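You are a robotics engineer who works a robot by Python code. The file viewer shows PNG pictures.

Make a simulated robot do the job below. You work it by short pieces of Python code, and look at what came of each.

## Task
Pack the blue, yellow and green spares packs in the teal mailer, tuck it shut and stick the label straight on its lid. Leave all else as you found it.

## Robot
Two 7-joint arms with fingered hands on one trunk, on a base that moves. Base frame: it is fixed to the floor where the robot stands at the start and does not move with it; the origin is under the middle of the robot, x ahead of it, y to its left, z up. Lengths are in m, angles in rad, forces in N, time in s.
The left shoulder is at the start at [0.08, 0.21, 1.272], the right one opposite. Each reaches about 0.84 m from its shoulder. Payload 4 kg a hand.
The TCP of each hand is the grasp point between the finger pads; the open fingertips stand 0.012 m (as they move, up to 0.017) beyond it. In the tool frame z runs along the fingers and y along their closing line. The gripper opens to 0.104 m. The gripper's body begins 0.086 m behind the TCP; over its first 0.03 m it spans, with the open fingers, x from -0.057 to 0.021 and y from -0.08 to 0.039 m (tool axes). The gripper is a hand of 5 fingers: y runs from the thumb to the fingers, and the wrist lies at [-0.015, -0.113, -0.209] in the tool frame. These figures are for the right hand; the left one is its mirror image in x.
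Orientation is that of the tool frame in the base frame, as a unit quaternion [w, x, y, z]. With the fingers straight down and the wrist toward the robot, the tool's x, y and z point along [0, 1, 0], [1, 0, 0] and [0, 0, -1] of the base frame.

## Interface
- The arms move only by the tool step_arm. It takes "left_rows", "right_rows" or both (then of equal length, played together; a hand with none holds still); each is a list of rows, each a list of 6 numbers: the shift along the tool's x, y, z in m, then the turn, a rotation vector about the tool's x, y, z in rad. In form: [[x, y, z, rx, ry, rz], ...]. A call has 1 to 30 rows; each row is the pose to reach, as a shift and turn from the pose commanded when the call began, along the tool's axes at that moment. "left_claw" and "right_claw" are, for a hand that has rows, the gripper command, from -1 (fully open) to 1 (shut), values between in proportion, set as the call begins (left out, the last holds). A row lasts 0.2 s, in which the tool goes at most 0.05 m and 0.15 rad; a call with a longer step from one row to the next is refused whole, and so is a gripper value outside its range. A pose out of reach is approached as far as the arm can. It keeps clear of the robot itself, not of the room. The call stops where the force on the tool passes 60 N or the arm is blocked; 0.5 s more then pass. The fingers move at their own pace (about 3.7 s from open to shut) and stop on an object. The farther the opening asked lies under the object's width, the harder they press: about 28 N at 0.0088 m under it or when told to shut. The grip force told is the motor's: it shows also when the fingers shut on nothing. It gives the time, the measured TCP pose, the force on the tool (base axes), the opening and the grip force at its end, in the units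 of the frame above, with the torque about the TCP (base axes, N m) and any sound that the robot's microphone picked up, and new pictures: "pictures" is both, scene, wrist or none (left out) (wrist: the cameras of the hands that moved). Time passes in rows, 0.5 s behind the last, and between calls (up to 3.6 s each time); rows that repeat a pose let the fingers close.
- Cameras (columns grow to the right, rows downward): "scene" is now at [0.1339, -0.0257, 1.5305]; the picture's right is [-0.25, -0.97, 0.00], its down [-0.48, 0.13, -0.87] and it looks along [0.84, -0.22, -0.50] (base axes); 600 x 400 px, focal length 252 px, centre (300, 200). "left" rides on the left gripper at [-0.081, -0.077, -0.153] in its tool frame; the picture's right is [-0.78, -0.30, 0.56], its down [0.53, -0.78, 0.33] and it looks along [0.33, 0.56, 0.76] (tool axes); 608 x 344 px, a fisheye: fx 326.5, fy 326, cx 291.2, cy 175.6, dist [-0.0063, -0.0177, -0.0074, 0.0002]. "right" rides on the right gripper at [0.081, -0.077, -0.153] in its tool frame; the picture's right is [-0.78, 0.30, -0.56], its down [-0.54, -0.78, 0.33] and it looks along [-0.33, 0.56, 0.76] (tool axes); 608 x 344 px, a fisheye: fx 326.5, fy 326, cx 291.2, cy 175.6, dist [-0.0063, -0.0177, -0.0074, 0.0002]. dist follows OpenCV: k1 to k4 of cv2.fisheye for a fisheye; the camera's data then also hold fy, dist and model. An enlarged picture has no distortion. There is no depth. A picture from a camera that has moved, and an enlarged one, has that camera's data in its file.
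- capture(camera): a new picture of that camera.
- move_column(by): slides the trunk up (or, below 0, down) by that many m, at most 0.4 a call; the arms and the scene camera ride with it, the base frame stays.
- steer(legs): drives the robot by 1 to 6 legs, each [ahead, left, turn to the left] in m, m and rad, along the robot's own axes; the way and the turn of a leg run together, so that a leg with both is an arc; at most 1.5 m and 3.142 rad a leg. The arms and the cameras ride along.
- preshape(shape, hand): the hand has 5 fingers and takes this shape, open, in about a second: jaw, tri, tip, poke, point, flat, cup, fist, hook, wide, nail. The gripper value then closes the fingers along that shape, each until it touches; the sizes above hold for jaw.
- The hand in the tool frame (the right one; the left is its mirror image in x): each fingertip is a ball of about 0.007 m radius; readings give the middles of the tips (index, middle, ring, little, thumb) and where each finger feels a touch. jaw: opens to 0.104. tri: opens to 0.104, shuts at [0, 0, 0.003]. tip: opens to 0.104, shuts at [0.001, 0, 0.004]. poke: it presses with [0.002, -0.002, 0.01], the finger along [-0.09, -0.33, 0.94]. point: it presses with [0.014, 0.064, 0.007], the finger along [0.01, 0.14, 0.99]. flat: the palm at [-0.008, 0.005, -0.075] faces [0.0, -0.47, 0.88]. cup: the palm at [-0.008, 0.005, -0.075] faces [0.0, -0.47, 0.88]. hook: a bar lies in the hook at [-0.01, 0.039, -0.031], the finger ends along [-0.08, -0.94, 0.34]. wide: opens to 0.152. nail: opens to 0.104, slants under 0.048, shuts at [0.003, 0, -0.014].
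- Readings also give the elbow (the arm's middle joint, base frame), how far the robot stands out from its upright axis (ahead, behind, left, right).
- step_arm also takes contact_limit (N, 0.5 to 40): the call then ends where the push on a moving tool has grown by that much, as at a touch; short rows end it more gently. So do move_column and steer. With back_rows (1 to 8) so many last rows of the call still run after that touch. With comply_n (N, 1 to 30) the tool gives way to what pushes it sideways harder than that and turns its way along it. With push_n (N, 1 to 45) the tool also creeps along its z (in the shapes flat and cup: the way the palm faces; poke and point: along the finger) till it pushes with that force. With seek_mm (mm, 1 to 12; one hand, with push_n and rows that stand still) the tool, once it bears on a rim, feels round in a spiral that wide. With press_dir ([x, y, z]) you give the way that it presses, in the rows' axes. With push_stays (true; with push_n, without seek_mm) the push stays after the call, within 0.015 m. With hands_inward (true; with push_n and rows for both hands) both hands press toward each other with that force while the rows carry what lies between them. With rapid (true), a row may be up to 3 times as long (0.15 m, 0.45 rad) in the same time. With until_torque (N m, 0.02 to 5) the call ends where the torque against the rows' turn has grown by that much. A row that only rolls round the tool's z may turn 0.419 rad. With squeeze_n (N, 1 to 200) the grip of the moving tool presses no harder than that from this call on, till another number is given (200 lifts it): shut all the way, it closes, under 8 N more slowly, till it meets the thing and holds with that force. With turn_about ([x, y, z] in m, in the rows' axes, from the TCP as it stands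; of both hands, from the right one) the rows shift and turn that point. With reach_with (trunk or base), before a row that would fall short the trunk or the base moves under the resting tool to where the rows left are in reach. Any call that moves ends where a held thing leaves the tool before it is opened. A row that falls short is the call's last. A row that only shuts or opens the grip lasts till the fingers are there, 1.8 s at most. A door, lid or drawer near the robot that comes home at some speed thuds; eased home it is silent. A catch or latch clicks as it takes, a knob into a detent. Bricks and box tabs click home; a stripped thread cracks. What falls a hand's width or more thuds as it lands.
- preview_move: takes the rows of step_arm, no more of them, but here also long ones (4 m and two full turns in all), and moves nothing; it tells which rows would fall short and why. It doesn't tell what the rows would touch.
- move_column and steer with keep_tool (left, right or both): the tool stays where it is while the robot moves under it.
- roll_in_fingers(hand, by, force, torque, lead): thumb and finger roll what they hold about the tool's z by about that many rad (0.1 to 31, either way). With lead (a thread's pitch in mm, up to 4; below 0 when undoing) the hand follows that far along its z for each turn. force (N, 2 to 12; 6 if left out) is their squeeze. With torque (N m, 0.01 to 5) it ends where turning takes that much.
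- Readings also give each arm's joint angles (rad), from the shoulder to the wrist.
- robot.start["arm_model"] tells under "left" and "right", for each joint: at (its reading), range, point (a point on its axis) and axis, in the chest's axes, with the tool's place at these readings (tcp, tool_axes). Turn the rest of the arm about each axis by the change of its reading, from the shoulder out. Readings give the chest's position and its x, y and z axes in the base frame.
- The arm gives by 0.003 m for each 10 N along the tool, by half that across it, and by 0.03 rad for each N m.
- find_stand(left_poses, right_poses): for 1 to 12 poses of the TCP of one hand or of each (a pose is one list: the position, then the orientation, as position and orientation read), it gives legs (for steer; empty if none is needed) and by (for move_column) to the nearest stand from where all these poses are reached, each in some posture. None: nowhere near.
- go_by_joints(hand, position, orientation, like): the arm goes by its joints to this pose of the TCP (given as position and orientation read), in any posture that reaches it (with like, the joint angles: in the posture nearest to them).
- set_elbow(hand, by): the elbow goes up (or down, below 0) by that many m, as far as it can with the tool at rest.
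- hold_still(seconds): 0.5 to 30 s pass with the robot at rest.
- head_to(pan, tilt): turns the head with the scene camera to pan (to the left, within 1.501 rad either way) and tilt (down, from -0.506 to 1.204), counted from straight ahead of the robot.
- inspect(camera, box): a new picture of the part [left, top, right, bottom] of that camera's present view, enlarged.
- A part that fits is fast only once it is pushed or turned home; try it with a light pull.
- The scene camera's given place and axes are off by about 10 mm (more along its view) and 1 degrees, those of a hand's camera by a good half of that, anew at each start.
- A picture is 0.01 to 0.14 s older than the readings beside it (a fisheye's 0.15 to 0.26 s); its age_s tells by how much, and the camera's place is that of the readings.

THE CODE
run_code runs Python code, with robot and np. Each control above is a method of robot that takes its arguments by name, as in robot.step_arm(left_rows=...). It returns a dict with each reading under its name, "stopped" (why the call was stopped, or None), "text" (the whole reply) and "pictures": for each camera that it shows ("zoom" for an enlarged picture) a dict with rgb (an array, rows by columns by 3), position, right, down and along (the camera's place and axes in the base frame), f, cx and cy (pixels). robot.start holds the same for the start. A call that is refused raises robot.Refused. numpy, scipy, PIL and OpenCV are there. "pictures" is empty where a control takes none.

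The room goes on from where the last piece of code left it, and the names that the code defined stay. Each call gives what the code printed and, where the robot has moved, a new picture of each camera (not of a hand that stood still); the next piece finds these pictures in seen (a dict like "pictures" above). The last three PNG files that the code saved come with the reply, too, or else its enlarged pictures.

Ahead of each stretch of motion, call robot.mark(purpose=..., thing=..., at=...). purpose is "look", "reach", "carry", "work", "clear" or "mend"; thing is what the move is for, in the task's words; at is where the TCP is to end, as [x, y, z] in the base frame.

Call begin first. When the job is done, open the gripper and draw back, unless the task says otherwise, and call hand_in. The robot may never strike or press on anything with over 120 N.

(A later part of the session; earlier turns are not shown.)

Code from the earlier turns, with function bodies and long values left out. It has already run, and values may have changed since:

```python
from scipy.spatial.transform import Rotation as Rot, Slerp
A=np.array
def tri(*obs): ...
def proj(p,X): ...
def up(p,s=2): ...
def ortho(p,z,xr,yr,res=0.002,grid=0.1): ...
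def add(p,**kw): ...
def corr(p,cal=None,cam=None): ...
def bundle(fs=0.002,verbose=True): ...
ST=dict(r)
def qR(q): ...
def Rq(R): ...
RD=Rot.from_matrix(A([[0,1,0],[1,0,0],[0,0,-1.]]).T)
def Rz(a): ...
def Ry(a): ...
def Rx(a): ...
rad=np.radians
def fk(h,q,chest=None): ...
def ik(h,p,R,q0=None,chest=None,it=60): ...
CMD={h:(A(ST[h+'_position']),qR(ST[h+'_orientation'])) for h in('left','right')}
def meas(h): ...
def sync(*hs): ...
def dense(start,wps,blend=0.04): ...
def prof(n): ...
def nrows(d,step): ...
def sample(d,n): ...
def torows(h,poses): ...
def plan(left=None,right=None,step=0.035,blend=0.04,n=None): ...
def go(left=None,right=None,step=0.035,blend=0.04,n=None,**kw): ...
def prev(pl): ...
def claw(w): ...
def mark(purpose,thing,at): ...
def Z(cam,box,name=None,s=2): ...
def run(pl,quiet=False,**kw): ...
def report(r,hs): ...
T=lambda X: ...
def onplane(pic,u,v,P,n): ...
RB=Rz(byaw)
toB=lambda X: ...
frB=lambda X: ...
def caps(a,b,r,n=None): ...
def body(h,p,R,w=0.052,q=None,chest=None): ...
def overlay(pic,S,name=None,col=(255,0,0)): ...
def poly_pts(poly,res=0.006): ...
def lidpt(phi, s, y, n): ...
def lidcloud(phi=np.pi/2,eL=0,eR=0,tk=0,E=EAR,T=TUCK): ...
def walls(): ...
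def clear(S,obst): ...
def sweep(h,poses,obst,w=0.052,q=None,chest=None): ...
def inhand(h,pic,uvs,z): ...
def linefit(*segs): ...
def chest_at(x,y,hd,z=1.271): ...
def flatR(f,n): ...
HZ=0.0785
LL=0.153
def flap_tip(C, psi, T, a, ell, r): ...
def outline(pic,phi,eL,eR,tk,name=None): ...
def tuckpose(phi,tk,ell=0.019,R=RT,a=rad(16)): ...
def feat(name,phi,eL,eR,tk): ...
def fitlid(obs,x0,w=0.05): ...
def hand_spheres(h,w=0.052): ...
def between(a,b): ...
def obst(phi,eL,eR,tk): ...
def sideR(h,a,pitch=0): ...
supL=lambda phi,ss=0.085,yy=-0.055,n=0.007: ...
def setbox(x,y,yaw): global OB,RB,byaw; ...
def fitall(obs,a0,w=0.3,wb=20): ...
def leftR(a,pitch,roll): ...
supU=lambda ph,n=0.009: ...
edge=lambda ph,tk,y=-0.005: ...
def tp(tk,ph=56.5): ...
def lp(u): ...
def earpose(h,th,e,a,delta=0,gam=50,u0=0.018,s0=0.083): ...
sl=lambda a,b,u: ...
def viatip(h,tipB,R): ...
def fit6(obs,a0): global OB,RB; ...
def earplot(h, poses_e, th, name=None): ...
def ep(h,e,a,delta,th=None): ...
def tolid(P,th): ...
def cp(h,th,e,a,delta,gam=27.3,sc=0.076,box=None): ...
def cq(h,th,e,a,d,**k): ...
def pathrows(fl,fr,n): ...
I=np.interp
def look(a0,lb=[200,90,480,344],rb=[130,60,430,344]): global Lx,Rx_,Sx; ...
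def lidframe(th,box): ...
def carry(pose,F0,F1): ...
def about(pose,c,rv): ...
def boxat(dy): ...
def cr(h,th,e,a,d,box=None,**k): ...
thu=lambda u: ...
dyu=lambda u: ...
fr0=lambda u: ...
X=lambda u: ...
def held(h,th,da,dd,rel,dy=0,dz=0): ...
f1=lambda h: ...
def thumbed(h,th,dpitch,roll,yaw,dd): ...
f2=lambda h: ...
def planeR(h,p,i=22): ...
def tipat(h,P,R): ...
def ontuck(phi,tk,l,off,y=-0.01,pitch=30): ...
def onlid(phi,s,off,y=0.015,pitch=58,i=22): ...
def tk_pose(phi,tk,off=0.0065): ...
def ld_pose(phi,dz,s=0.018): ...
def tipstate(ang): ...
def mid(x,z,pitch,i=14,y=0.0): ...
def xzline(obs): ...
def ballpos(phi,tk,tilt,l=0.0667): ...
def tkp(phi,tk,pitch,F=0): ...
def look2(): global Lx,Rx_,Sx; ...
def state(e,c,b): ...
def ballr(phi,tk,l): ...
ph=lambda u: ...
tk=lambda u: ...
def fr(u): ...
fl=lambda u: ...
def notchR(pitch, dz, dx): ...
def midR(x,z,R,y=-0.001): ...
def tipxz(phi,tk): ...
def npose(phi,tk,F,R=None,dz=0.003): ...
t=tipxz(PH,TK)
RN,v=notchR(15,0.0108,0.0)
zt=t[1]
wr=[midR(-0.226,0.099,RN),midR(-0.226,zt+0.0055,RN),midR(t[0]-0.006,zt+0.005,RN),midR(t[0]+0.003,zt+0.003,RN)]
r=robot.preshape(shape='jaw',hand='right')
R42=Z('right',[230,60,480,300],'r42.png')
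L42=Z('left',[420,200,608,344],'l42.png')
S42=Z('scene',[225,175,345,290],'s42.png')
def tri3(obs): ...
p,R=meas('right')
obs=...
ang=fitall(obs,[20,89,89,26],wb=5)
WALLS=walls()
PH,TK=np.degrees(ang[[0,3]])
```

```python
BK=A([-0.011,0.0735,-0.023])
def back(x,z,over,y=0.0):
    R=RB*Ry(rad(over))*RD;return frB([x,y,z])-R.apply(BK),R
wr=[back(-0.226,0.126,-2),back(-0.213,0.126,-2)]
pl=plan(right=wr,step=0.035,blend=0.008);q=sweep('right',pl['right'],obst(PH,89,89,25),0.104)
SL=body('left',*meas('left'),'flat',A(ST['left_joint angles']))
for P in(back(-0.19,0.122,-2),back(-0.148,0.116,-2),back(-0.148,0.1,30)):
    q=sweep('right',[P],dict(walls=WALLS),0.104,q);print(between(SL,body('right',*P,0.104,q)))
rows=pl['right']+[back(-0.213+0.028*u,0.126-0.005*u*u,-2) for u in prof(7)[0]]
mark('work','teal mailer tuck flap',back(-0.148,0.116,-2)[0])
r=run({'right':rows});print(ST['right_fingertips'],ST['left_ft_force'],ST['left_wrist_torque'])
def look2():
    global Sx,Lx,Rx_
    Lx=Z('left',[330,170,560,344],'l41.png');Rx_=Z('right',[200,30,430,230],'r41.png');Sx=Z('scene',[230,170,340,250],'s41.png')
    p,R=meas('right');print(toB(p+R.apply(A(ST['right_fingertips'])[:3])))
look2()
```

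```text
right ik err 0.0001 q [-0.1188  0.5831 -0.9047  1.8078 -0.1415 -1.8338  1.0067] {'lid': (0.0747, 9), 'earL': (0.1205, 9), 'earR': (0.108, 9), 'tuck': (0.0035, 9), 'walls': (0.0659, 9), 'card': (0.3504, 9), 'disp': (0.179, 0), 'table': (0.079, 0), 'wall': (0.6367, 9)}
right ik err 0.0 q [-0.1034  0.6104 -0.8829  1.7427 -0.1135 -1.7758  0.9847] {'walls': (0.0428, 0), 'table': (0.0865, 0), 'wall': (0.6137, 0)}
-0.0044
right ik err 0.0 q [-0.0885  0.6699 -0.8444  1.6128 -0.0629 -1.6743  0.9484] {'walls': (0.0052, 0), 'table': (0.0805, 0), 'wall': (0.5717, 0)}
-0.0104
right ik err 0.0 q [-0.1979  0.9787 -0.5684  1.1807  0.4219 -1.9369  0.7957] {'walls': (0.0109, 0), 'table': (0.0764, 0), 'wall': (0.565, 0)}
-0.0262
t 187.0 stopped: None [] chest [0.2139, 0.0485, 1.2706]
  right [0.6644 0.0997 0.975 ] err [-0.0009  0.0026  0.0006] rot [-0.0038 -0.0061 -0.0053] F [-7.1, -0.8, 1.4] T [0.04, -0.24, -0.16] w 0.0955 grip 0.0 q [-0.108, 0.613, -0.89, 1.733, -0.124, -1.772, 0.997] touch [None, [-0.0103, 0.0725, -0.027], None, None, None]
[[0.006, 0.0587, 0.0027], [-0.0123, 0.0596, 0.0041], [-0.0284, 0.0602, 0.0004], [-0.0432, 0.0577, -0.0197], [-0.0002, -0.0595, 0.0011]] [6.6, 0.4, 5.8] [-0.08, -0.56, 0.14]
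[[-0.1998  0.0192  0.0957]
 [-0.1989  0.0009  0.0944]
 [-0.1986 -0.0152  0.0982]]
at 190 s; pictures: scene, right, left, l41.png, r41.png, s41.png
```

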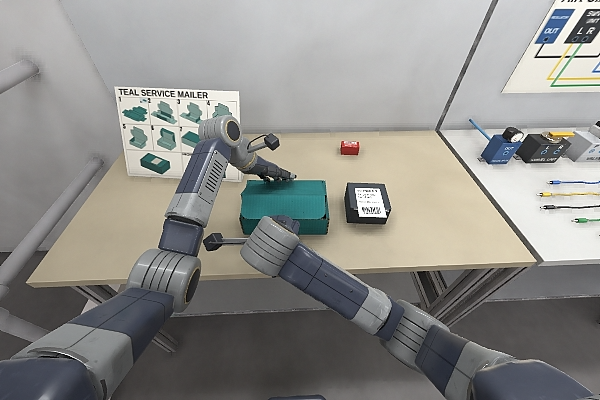

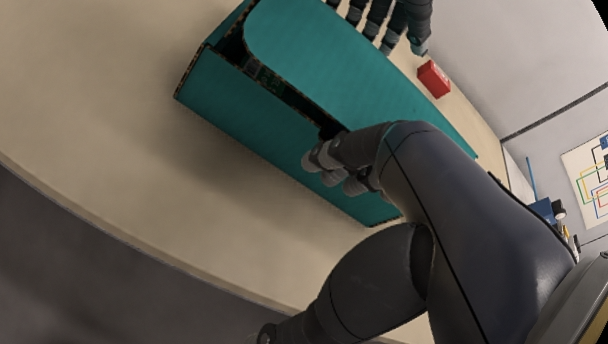

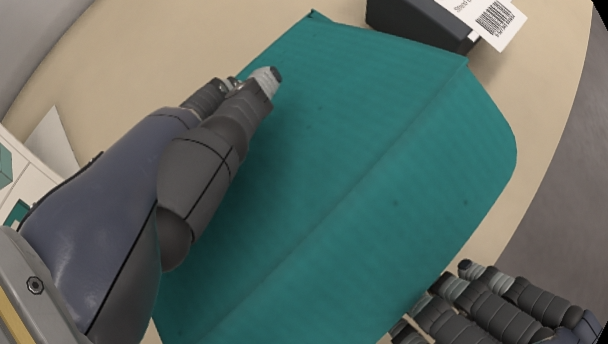

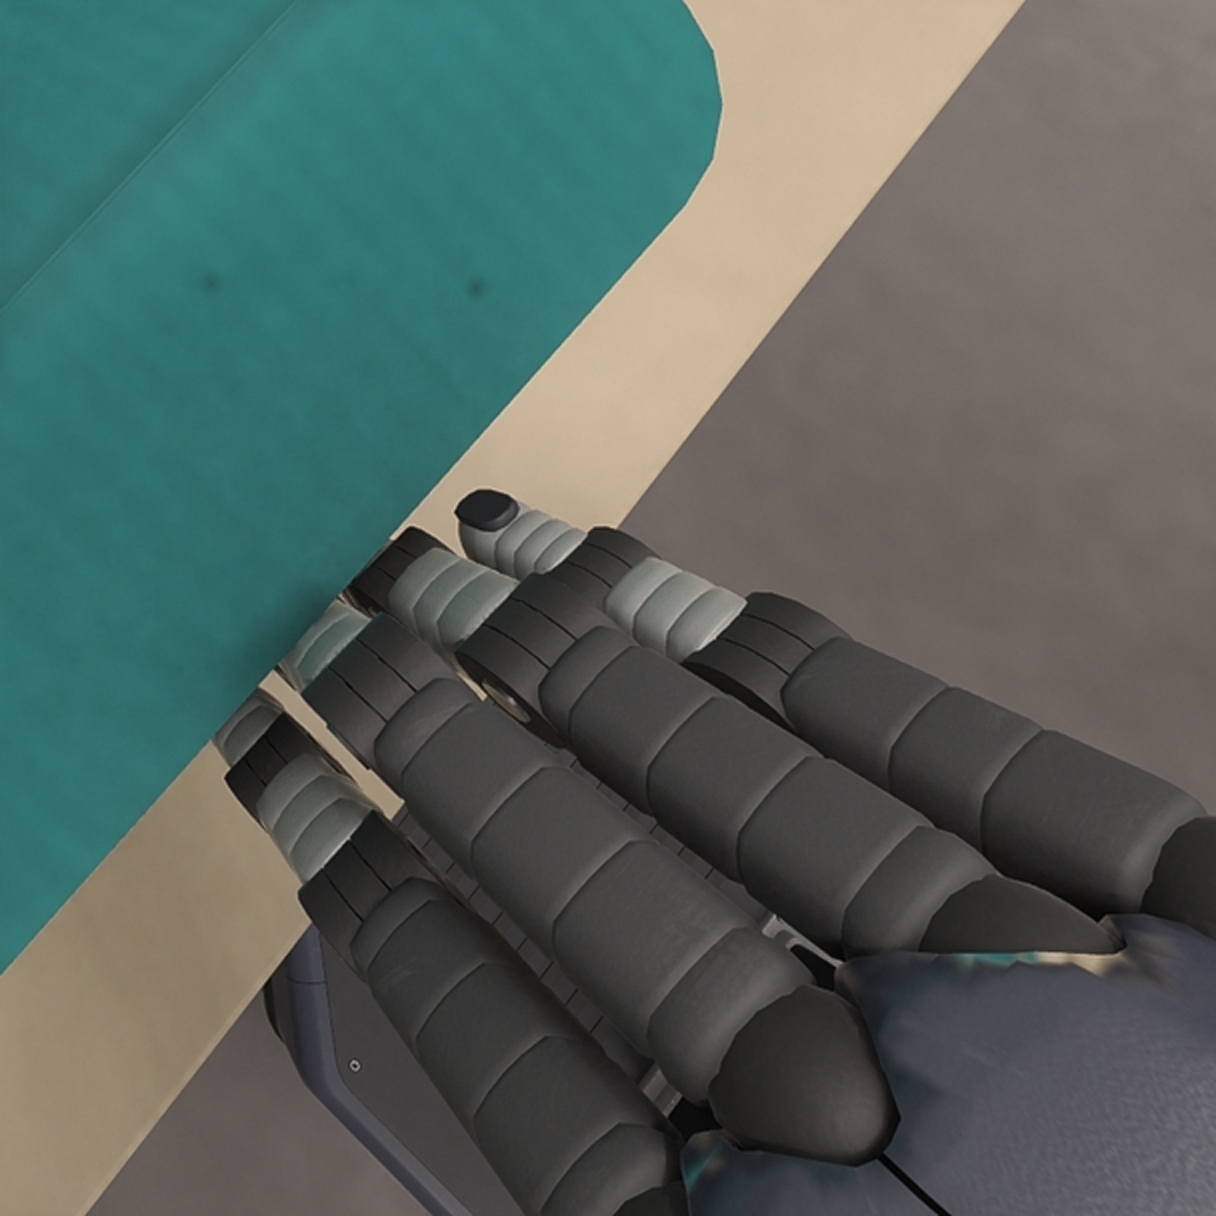

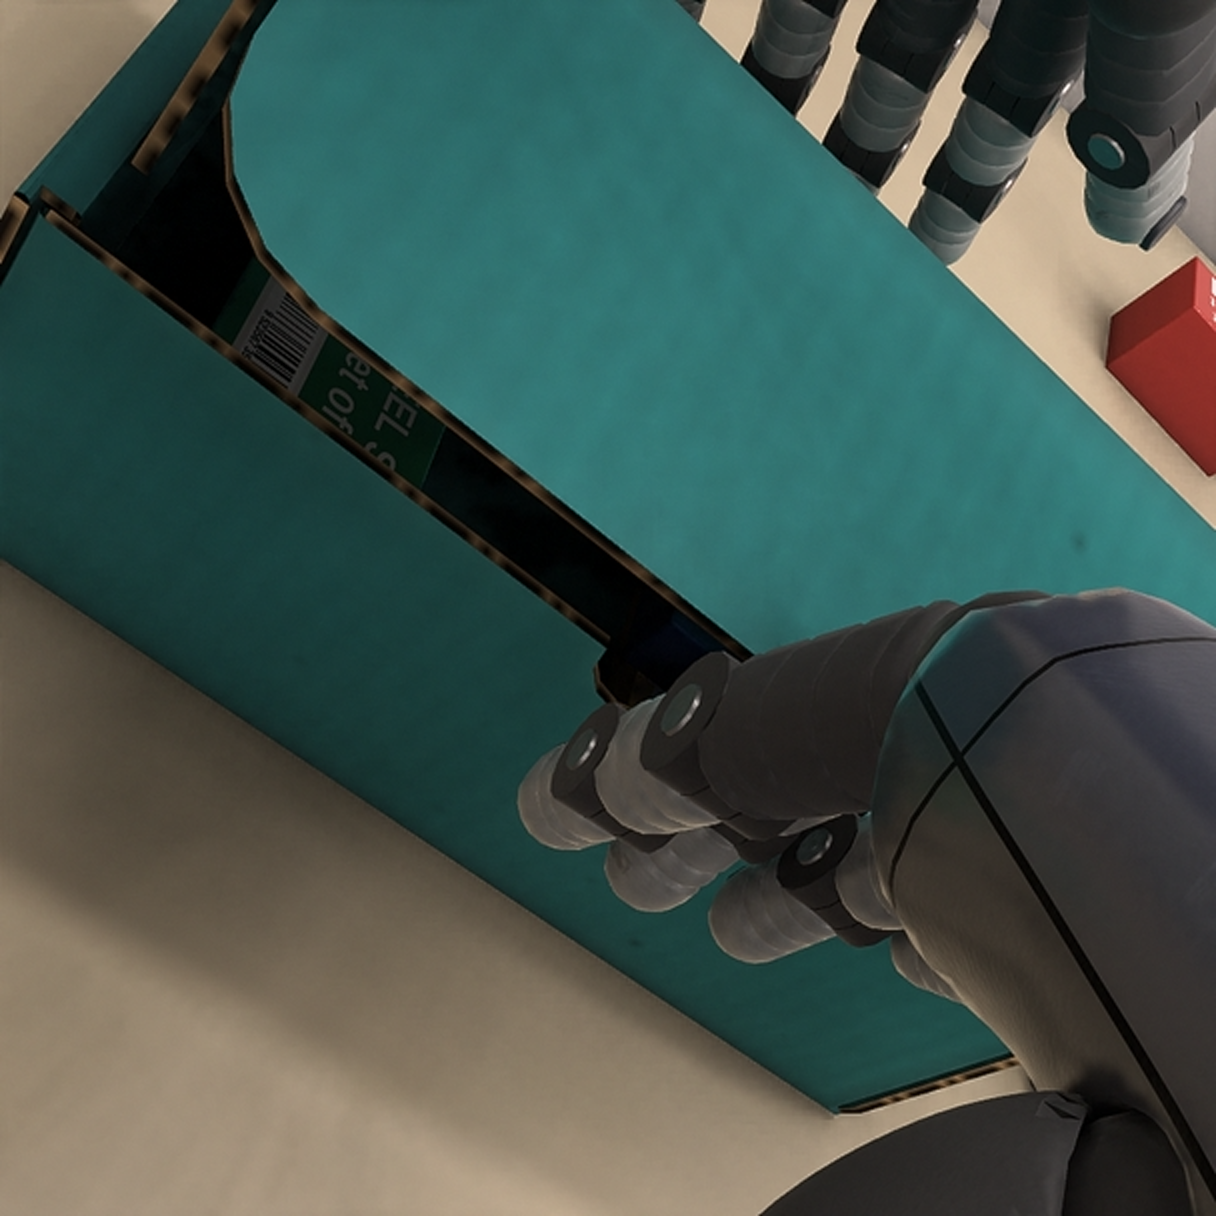

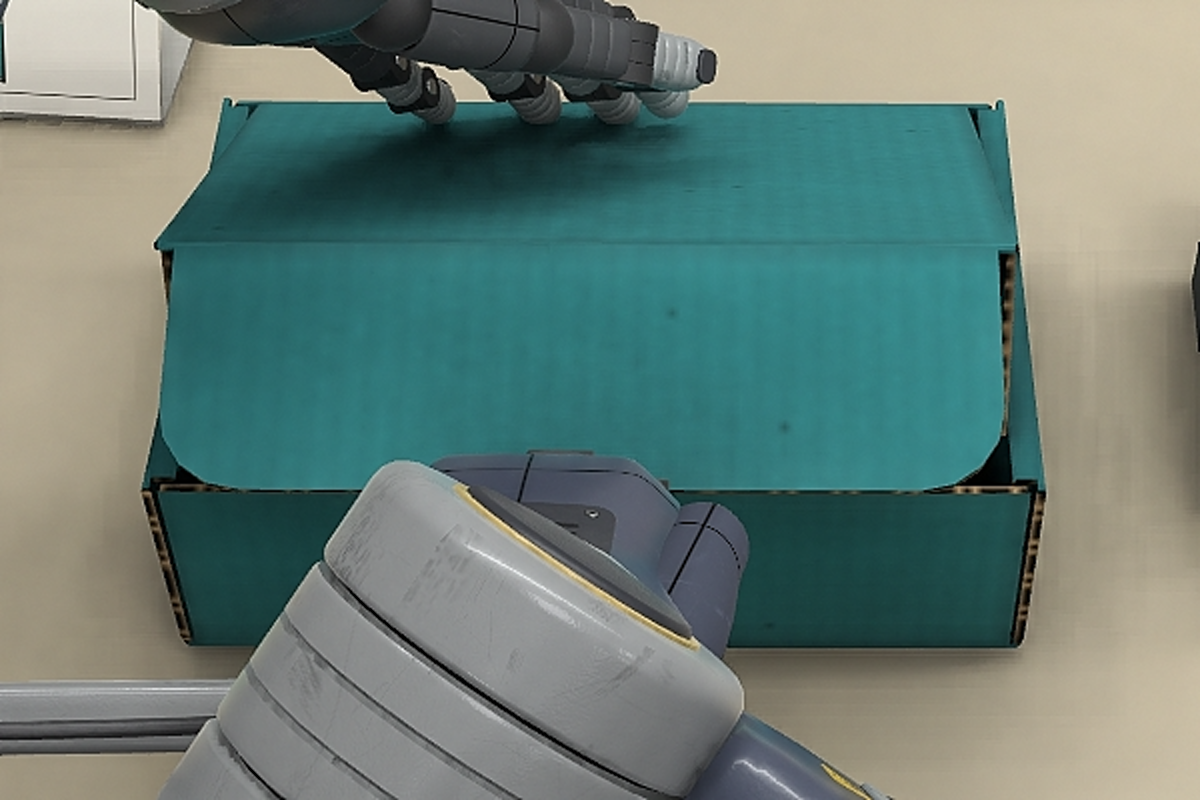

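```python
obs=[(Sx,'edge',300,489),(Sx,'edge',880,490),(Sx,'FLbot',188,643),(Sx,'FRbot',1017,645),(Sx,'FRtop',1028,491),(Sx,'FLtop',160,488),(Sx,'lidL',157,245),(Sx,'lidR',1017,248),(Rx_,'edge',550,492),(Rx_,'FRbot',842,1108),(Rx_,'FLtop',47,210),(Rx_,'notchL',608,641),(Rx_,'crease',850,172),(Lx,'edge',100,866)]
ang=fitall(obs,[30,89,89,55],wb=2);WALLS=walls();PH,TK=np.degrees(ang[[0,3]]);print(tipxz(PH,TK))
p,R=meas('right');print('touch',toB(p+R.apply(ST['right_touch'][1])),'cmd',toB(CMD['right'][0]+CMD['right'][1].apply(BK)))
p,R=meas('left');print(tolid(p+R.apply(A(ST['left_fingertips'])),90-PH),ST['left_touch'],ST['left_elbow'])
qL=A(ST['left_joint angles']);SL=body('left',*meas('left'),'flat',qL);print(fk('left',qL)[2].round(3))
def back(x,z,over,y=0.0,roll=0):
    R=RB*Ry(rad(over))*Rx(rad(roll))*RD;return frB([x,y,z])-R.apply(BK),R
for roll in(0,12,20):
  q=None
  for P in(back(-0.19,0.122,-2,roll=roll),back(-0.144,0.116,-2,roll=roll),back(-0.146,0.095,30,roll=roll)):
    q,e=ik('right',*P,q);SR=body('right',*P,0.104,q);D=np.linalg.norm(SL[:,None,:3]-SR[None,:,:3],axis=2)-SL[:,None,3]-SR[None,:,3];i,j=np.unravel_index(D.argmin(),D.shape);print(roll,D.min().round(3),SL[i].round(3),SR[j].round(3),q[5].round(2),clear(SR,dict(w=WALLS)))
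```

```text
phi,eL,eR,tk [27.5675 89.     89.     50.0685] box [0.9326 0.0811 0.879 ] -0.46539825444837546 res [ 0.3 -0.7  2.6  2.7 -0.2  0.7  1.9 -2.2 -0.8  0.2 -0.4  2.7  0.4  0.8 -2.3 -1.7  2.8 -1.6 -2.2  0.6  0.1  0.8 -2.2]
[-0.1976  0.1252]
touch [-0.1972  0.0049  0.126 ] cmd [-0.1949  0.0019  0.121 ]
[[ 0.042  -0.0177 -0.0112]
 [ 0.0222 -0.0022 -0.0059]
 [ 0.0207  0.0221 -0.0044]
 [ 0.034   0.0528 -0.0083]
 [ 0.0906 -0.0235 -0.0328]] [None, [0.0117, 0.1075, -0.0161], [0.0335, 0.0988, -0.022], None, None] [0.5285, 0.2691, 1.0956]
[[0.285 0.26  1.341]
 [0.285 0.26  1.271]
 [0.361 0.261 1.223]
 [0.529 0.267 1.095]
 [0.611 0.246 1.144]
 [0.801 0.207 1.208]
 [0.814 0.179 1.145]]
0 -0.001 [0.611 0.246 1.144 0.05 ] [0.582 0.18  1.134 0.024] -1.74 {'w': 0.0428}
0 -0.004 [0.611 0.246 1.144 0.05 ] [0.628 0.18  1.128 0.024] -1.64 {'w': 0.0041}
0 -0.023 [0.72  0.224 1.18  0.045] [0.721 0.179 1.173 0.024] -1.9 {'w': 0.0064}
12 0.028 [0.611 0.246 1.144 0.05 ] [0.581 0.149 1.151 0.024] -1.58 {'w': 0.0431}
12 0.024 [0.639 0.24  1.153 0.045] [0.627 0.149 1.145 0.024] -1.49 {'w': 0.0047}
12 0.004 [0.747 0.218 1.19  0.045] [0.73  0.148 1.187 0.024] -1.82 {'w': 0.0063}
20 0.049 [0.611 0.246 1.144 0.05 ] [0.587 0.126 1.149 0.024] -1.46 {'w': 0.0426}
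20 0.046 [0.639 0.24  1.153 0.045] [0.627 0.126 1.153 0.024] -1.37 {'w': 0.0034}
20 0.009 [0.781 0.097 1.192 0.022] [0.733 0.125 1.194 0.024] -1.75 {'w': 0.0063}
at 190 s; pictures: none, as the robot has not moved
```

```python
BK=A([-0.0105,0.0728,-0.027])
c0=toB(CMD['right'][0]+CMD['right'][1].apply(BK));print(c0)
U=[0,.45,1];ph=lambda u:I(u,[0,.45,.7,1],[PH,34,34.8,33.5]);tk=lambda u:I(u,U,[TK,80,106])
d0=c0[[0,2]]-tipxz(PH,TK);E0=(CMD['right'][1]*back(0,0,-2)[1].inv()).as_rotvec()
def fr(u):
    t=tipxz(ph(u),tk(u))+d0;R=Rot.from_rotvec(E0*(1-u))*back(0,0,I(u,U,[-2,6,16]),roll=I(u,[0,.6,1],[0,17,18]))[1]
    return frB([t[0],I(u,[0,1],[c0[1],-0.001]),t[1]])-R.apply(BK),R
CL=CMD['left'];fl=lambda u:(CL[0]+A([0,0,0.0002])*(ph(u)-PH),CL[1])
r=run(pathrows(fl,fr,12));print(ST['right_fingertips']);look2()
```

```text
[-0.1958  0.0024  0.125 ]
t 194.8 stopped: None [] chest [0.214, 0.0494, 1.2703]
  left [0.8113 0.1074 0.9938] err [0.0044 0.001  0.0054] rot [-0.0033 -0.0317  0.0075] F [3.2, 0.5, 6.7] T [0.0, -0.85, 0.11] w 0.0961 grip 0.0 q [-0.021, 1.012, -0.255, 0.911, 0.588, -1.602, 0.014] touch [None, [0.0112, 0.1053, -0.0151], [0.0331, 0.097, -0.0202], [0.055, 0.0737, -0.0286], None]
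  right [0.7089 0.103  0.9762] err [-0.0005  0.0028 -0.001 ] rot [ 0.001  -0.0029 -0.0044] F [-3.2, 0.2, 0.2] T [0.0, 0.0, -0.01] w 0.0956 grip 0.0 q [-0.024, 0.705, -0.625, 1.536, 0.354, -1.637, 0.922] touch [None, [-0.0107, 0.072, -0.0254], None, None, None]
[[0.006, 0.0587, 0.0027], [-0.0109, 0.0587, 0.0036], [-0.0284, 0.0602, 0.0004], [-0.0432, 0.0577, -0.0197], [-0.0002, -0.0595, 0.0011]]
[[-0.1675  0.0264  0.0805]
 [-0.1693  0.0106  0.0746]
 [-0.1686 -0.007   0.0719]]
at 198 s; pictures: scene, right, l41.png, r41.png, s41.png
```

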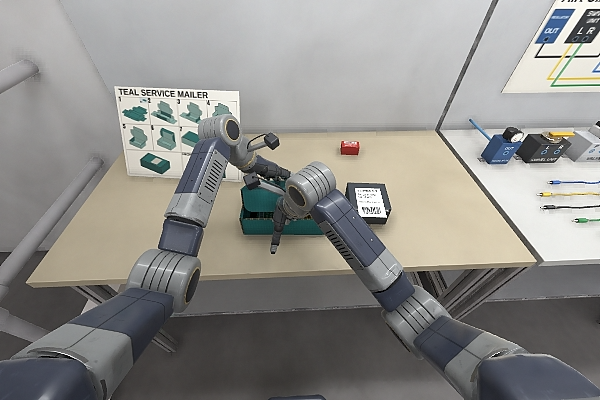

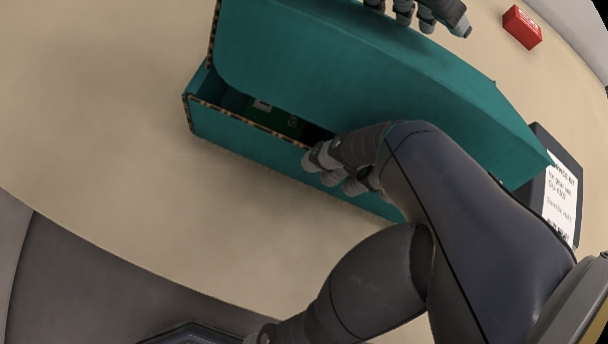

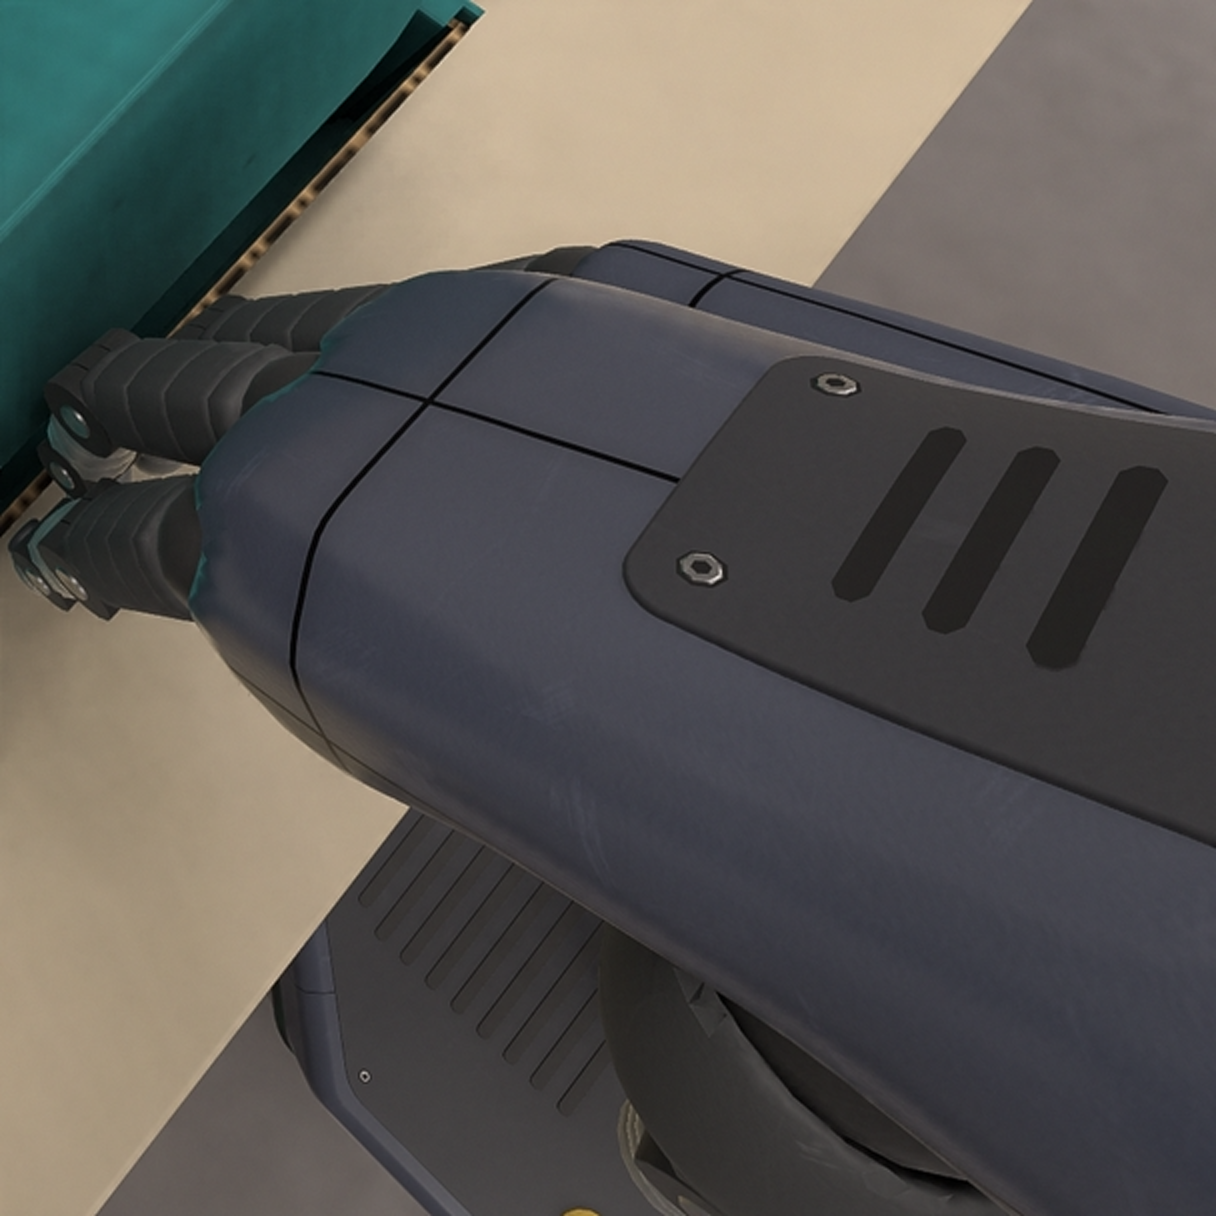

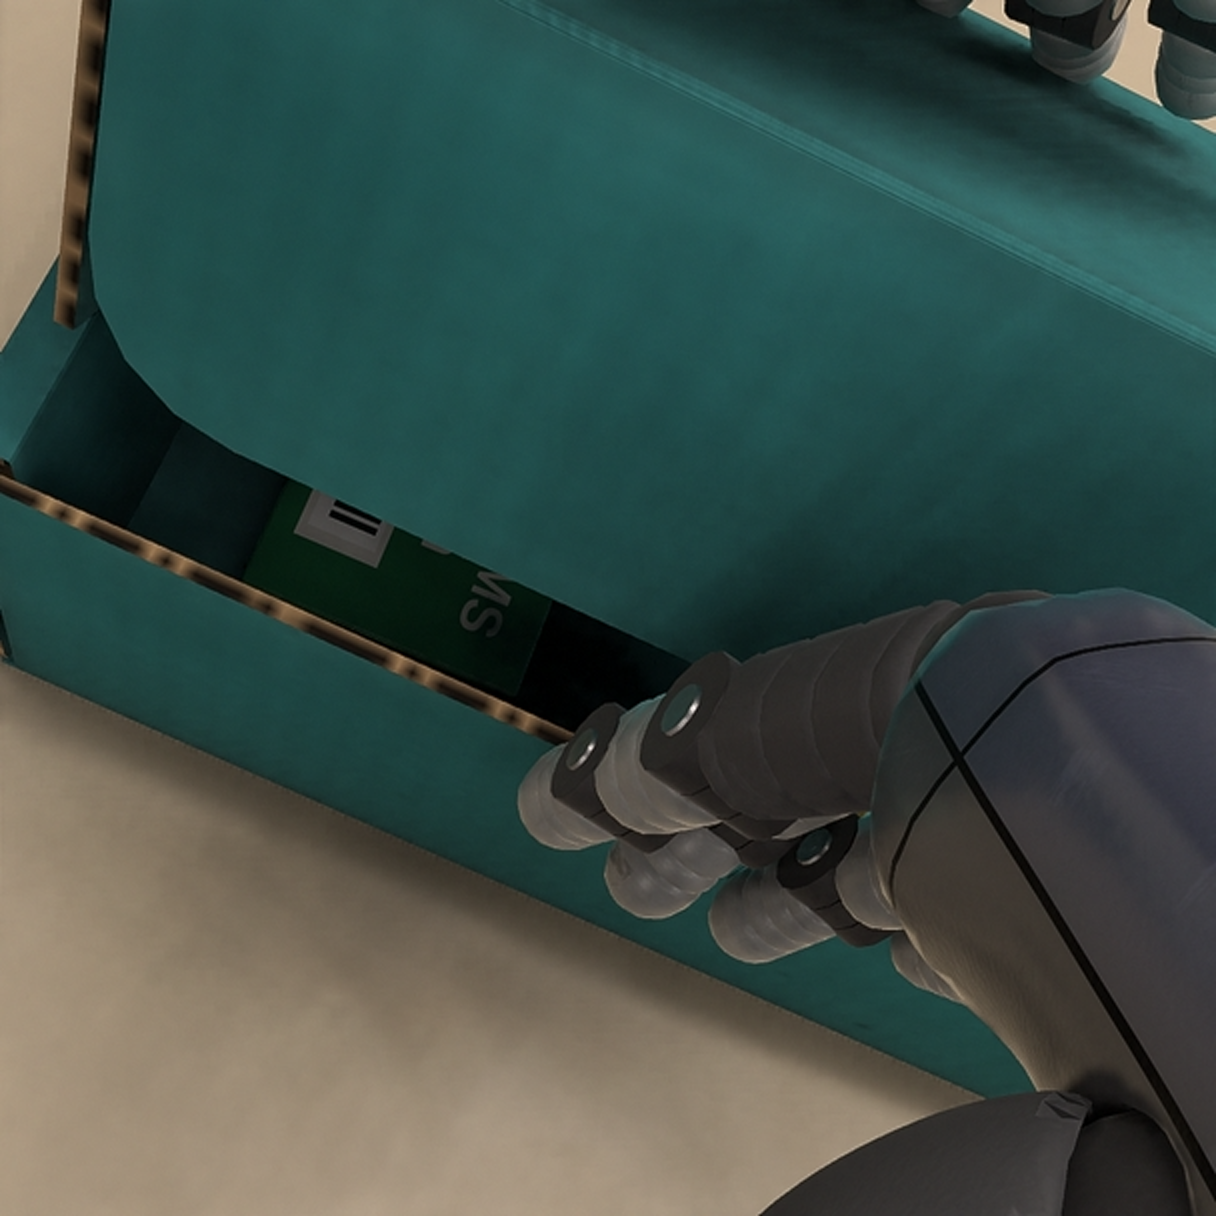

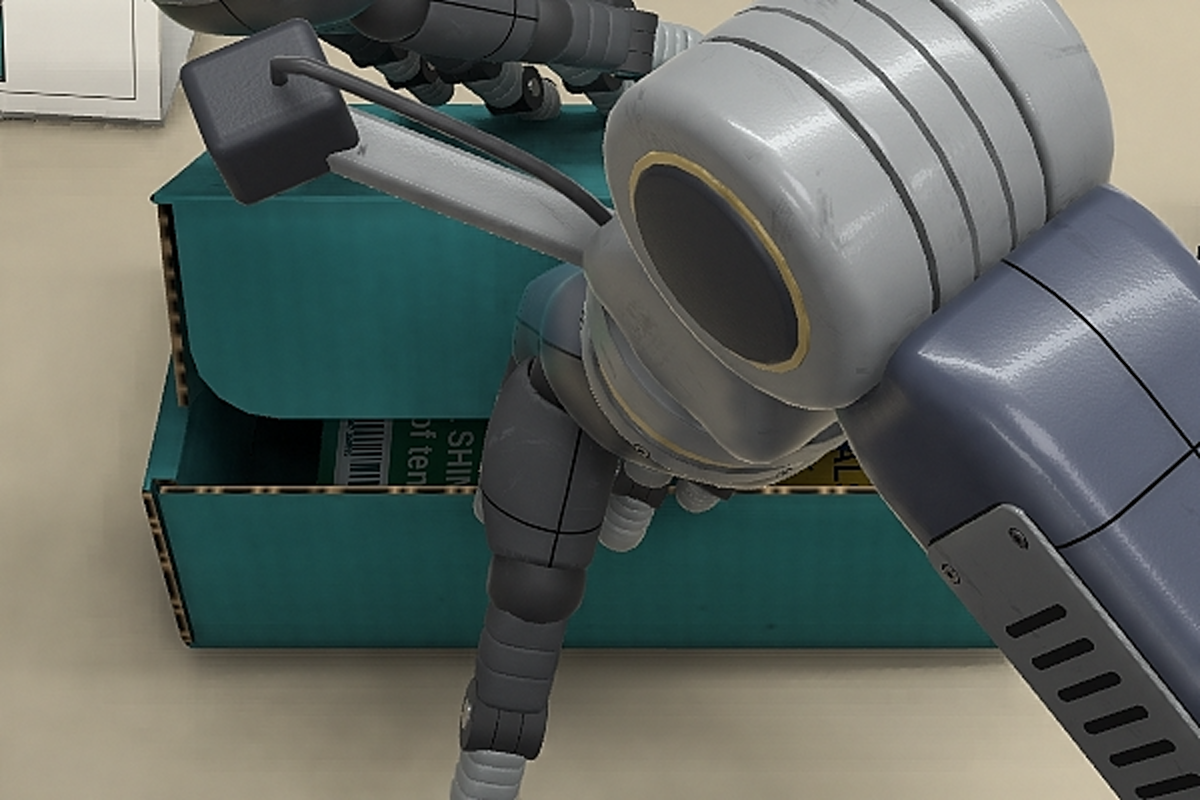

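```python
obs=[(Sx,'edge',350,418),(Sx,'FLbot',190,644),(Sx,'FLtop',161,489),(Sx,'front',850,491),(Sx,'lidL',154,200),(Rx_,'edge',400,529),(Rx_,'edge',650,642),(Rx_,'front',400,665),(Rx_,'front',50,507),(Rx_,'crease',850,170),(Lx,'edge',270,184),(Lx,'front',300,205),(Lx,'crease',100,150)]
ang=fitall(obs,[33,89,89,105],wb=20);WALLS=walls();PH,TK=np.degrees(ang[[0,3]]);print(tipxz(PH,TK))
xzline([(Sx,350,418),(Rx_,400,529),(Lx,270,184)]);xzline([(Sx,350,489),(Rx_,400,665),(Lx,300,205)])
KN=A([-0.0105,0.0632,-0.044]);p,R=meas('right');print('touch',toB(p+R.apply(ST['right_touch'][1])),'K',toB(p+R.apply(KN)),'cmdK',toB(CMD['right'][0]+CMD['right'][1].apply(KN)))
def kxz(phi,tk,l):
    ps=rad(tk-phi);return A([-LL*np.cos(rad(phi)),HZ+LL*np.sin(rad(phi))])+l*A([-np.cos(ps),-np.sin(ps)])+0.0105*A([-np.sin(ps),np.cos(ps)])
print(kxz(PH,TK,0.048),kxz(25,107,0.048),tipxz(25,107),kxz(22,107,0.048),tipxz(22,107))
```

```text
phi,eL,eR,tk [ 32.9031  89.      89.     104.5907] box [0.9326 0.0815 0.879 ] -0.17527212643782575 res [-3.1  1.8  3.  -1.   0.5 -4.3 -0.6 -1.2 -0.5 -0.5 -1.3 -0.6  1.6  2.6  0.5  1.4]
[-0.1508  0.099 ]
[-0.1476  0.0965] res [-0.0002  0.0003 -0.0001]
[-0.1554  0.075 ] res [ 0.0001 -0.0001  0.    ]
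touch [-0.149   0.0021  0.0976] K [-0.1527 -0.0035  0.1171] cmdK [-0.152  -0.0059  0.1179]
[-0.1535  0.1193] [-0.1557  0.0971] [-0.1494  0.0775] [-0.1565  0.0889] [-0.1491  0.0697]
at 198 s; pictures: none, as the robot has not moved
```

```python
k0=toB(CMD['right'][0]+CMD['right'][1].apply(KN));R0=CMD['right'][1]
def fr(u):
    R=Rot.from_rotvec(RB.apply([0,rad(13)*min(1,u*1.4),0]))*R0
    return frB([I(u,[0,.6,1],[k0[0],-0.1548,-0.1556]),k0[1]-0.001*u,k0[2]+(0.0872-k0[2])*u])-R.apply(KN),R
CL=CMD['left'];fl=lambda u:(CL[0]+A([-0.002,0,-0.004])*u,CL[1])
pl=pathrows(fl,fr,9)
print(between(body('left',*pl['left'][-1],'flat',A(ST['left_joint angles'])),body('right',*pl['right'][-1],0.104)))
mark('work','teal mailer tuck flap',pl['right'][-1][0])
if between(body('left',*pl['left'][-1],'flat',A(ST['left_joint angles'])),body('right',*pl['right'][-1],0.104))>0.006:
    r=run(pl,contact_limit=7);print(ST['right_fingertips'])
    Lx=Z('left',[250,100,480,344],'l41.png');Rx_=Z('right',[170,30,430,230],'r41.png');Sx=Z('scene',[230,170,340,250],'s41.png')
```

```text
0.0275
t 200.9 stopped: None [] chest [0.2136, 0.0494, 1.2701]
  left [0.8075 0.1076 0.9885] err [0.0026 0.0012 0.0041] rot [-0.0023 -0.0235  0.0047] F [2.4, 1.4, 6.5] T [-0.01, -0.72, 0.15] w 0.0961 grip 0.0 q [-0.019, 0.997, -0.255, 0.923, 0.586, -1.602, 0.014] touch [None, [0.0119, 0.1062, -0.0162], [0.0325, 0.0994, -0.0211], None, None]
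  right [0.7033 0.1015 0.9636] err [0.0001 0.0023 0.0005] rot [ 0.0046 -0.0053 -0.0049] F [-4.6, 1.0, 2.0] T [-0.03, -0.1, -0.03] w 0.0956 grip 0.1 q [-0.059, 0.778, -0.55, 1.351, 0.504, -1.723, 0.897] touch [None, [-0.0101, 0.0704, -0.0446], None, None, None]
[[0.006, 0.0587, 0.0027], [-0.0109, 0.0587, 0.0036], [-0.0284, 0.0602, 0.0004], [-0.0432, 0.0577, -0.0197], [-0.0002, -0.0595, 0.0011]]
at 204 s; pictures: scene, right, left, l41.png, r41.png, s41.png
```

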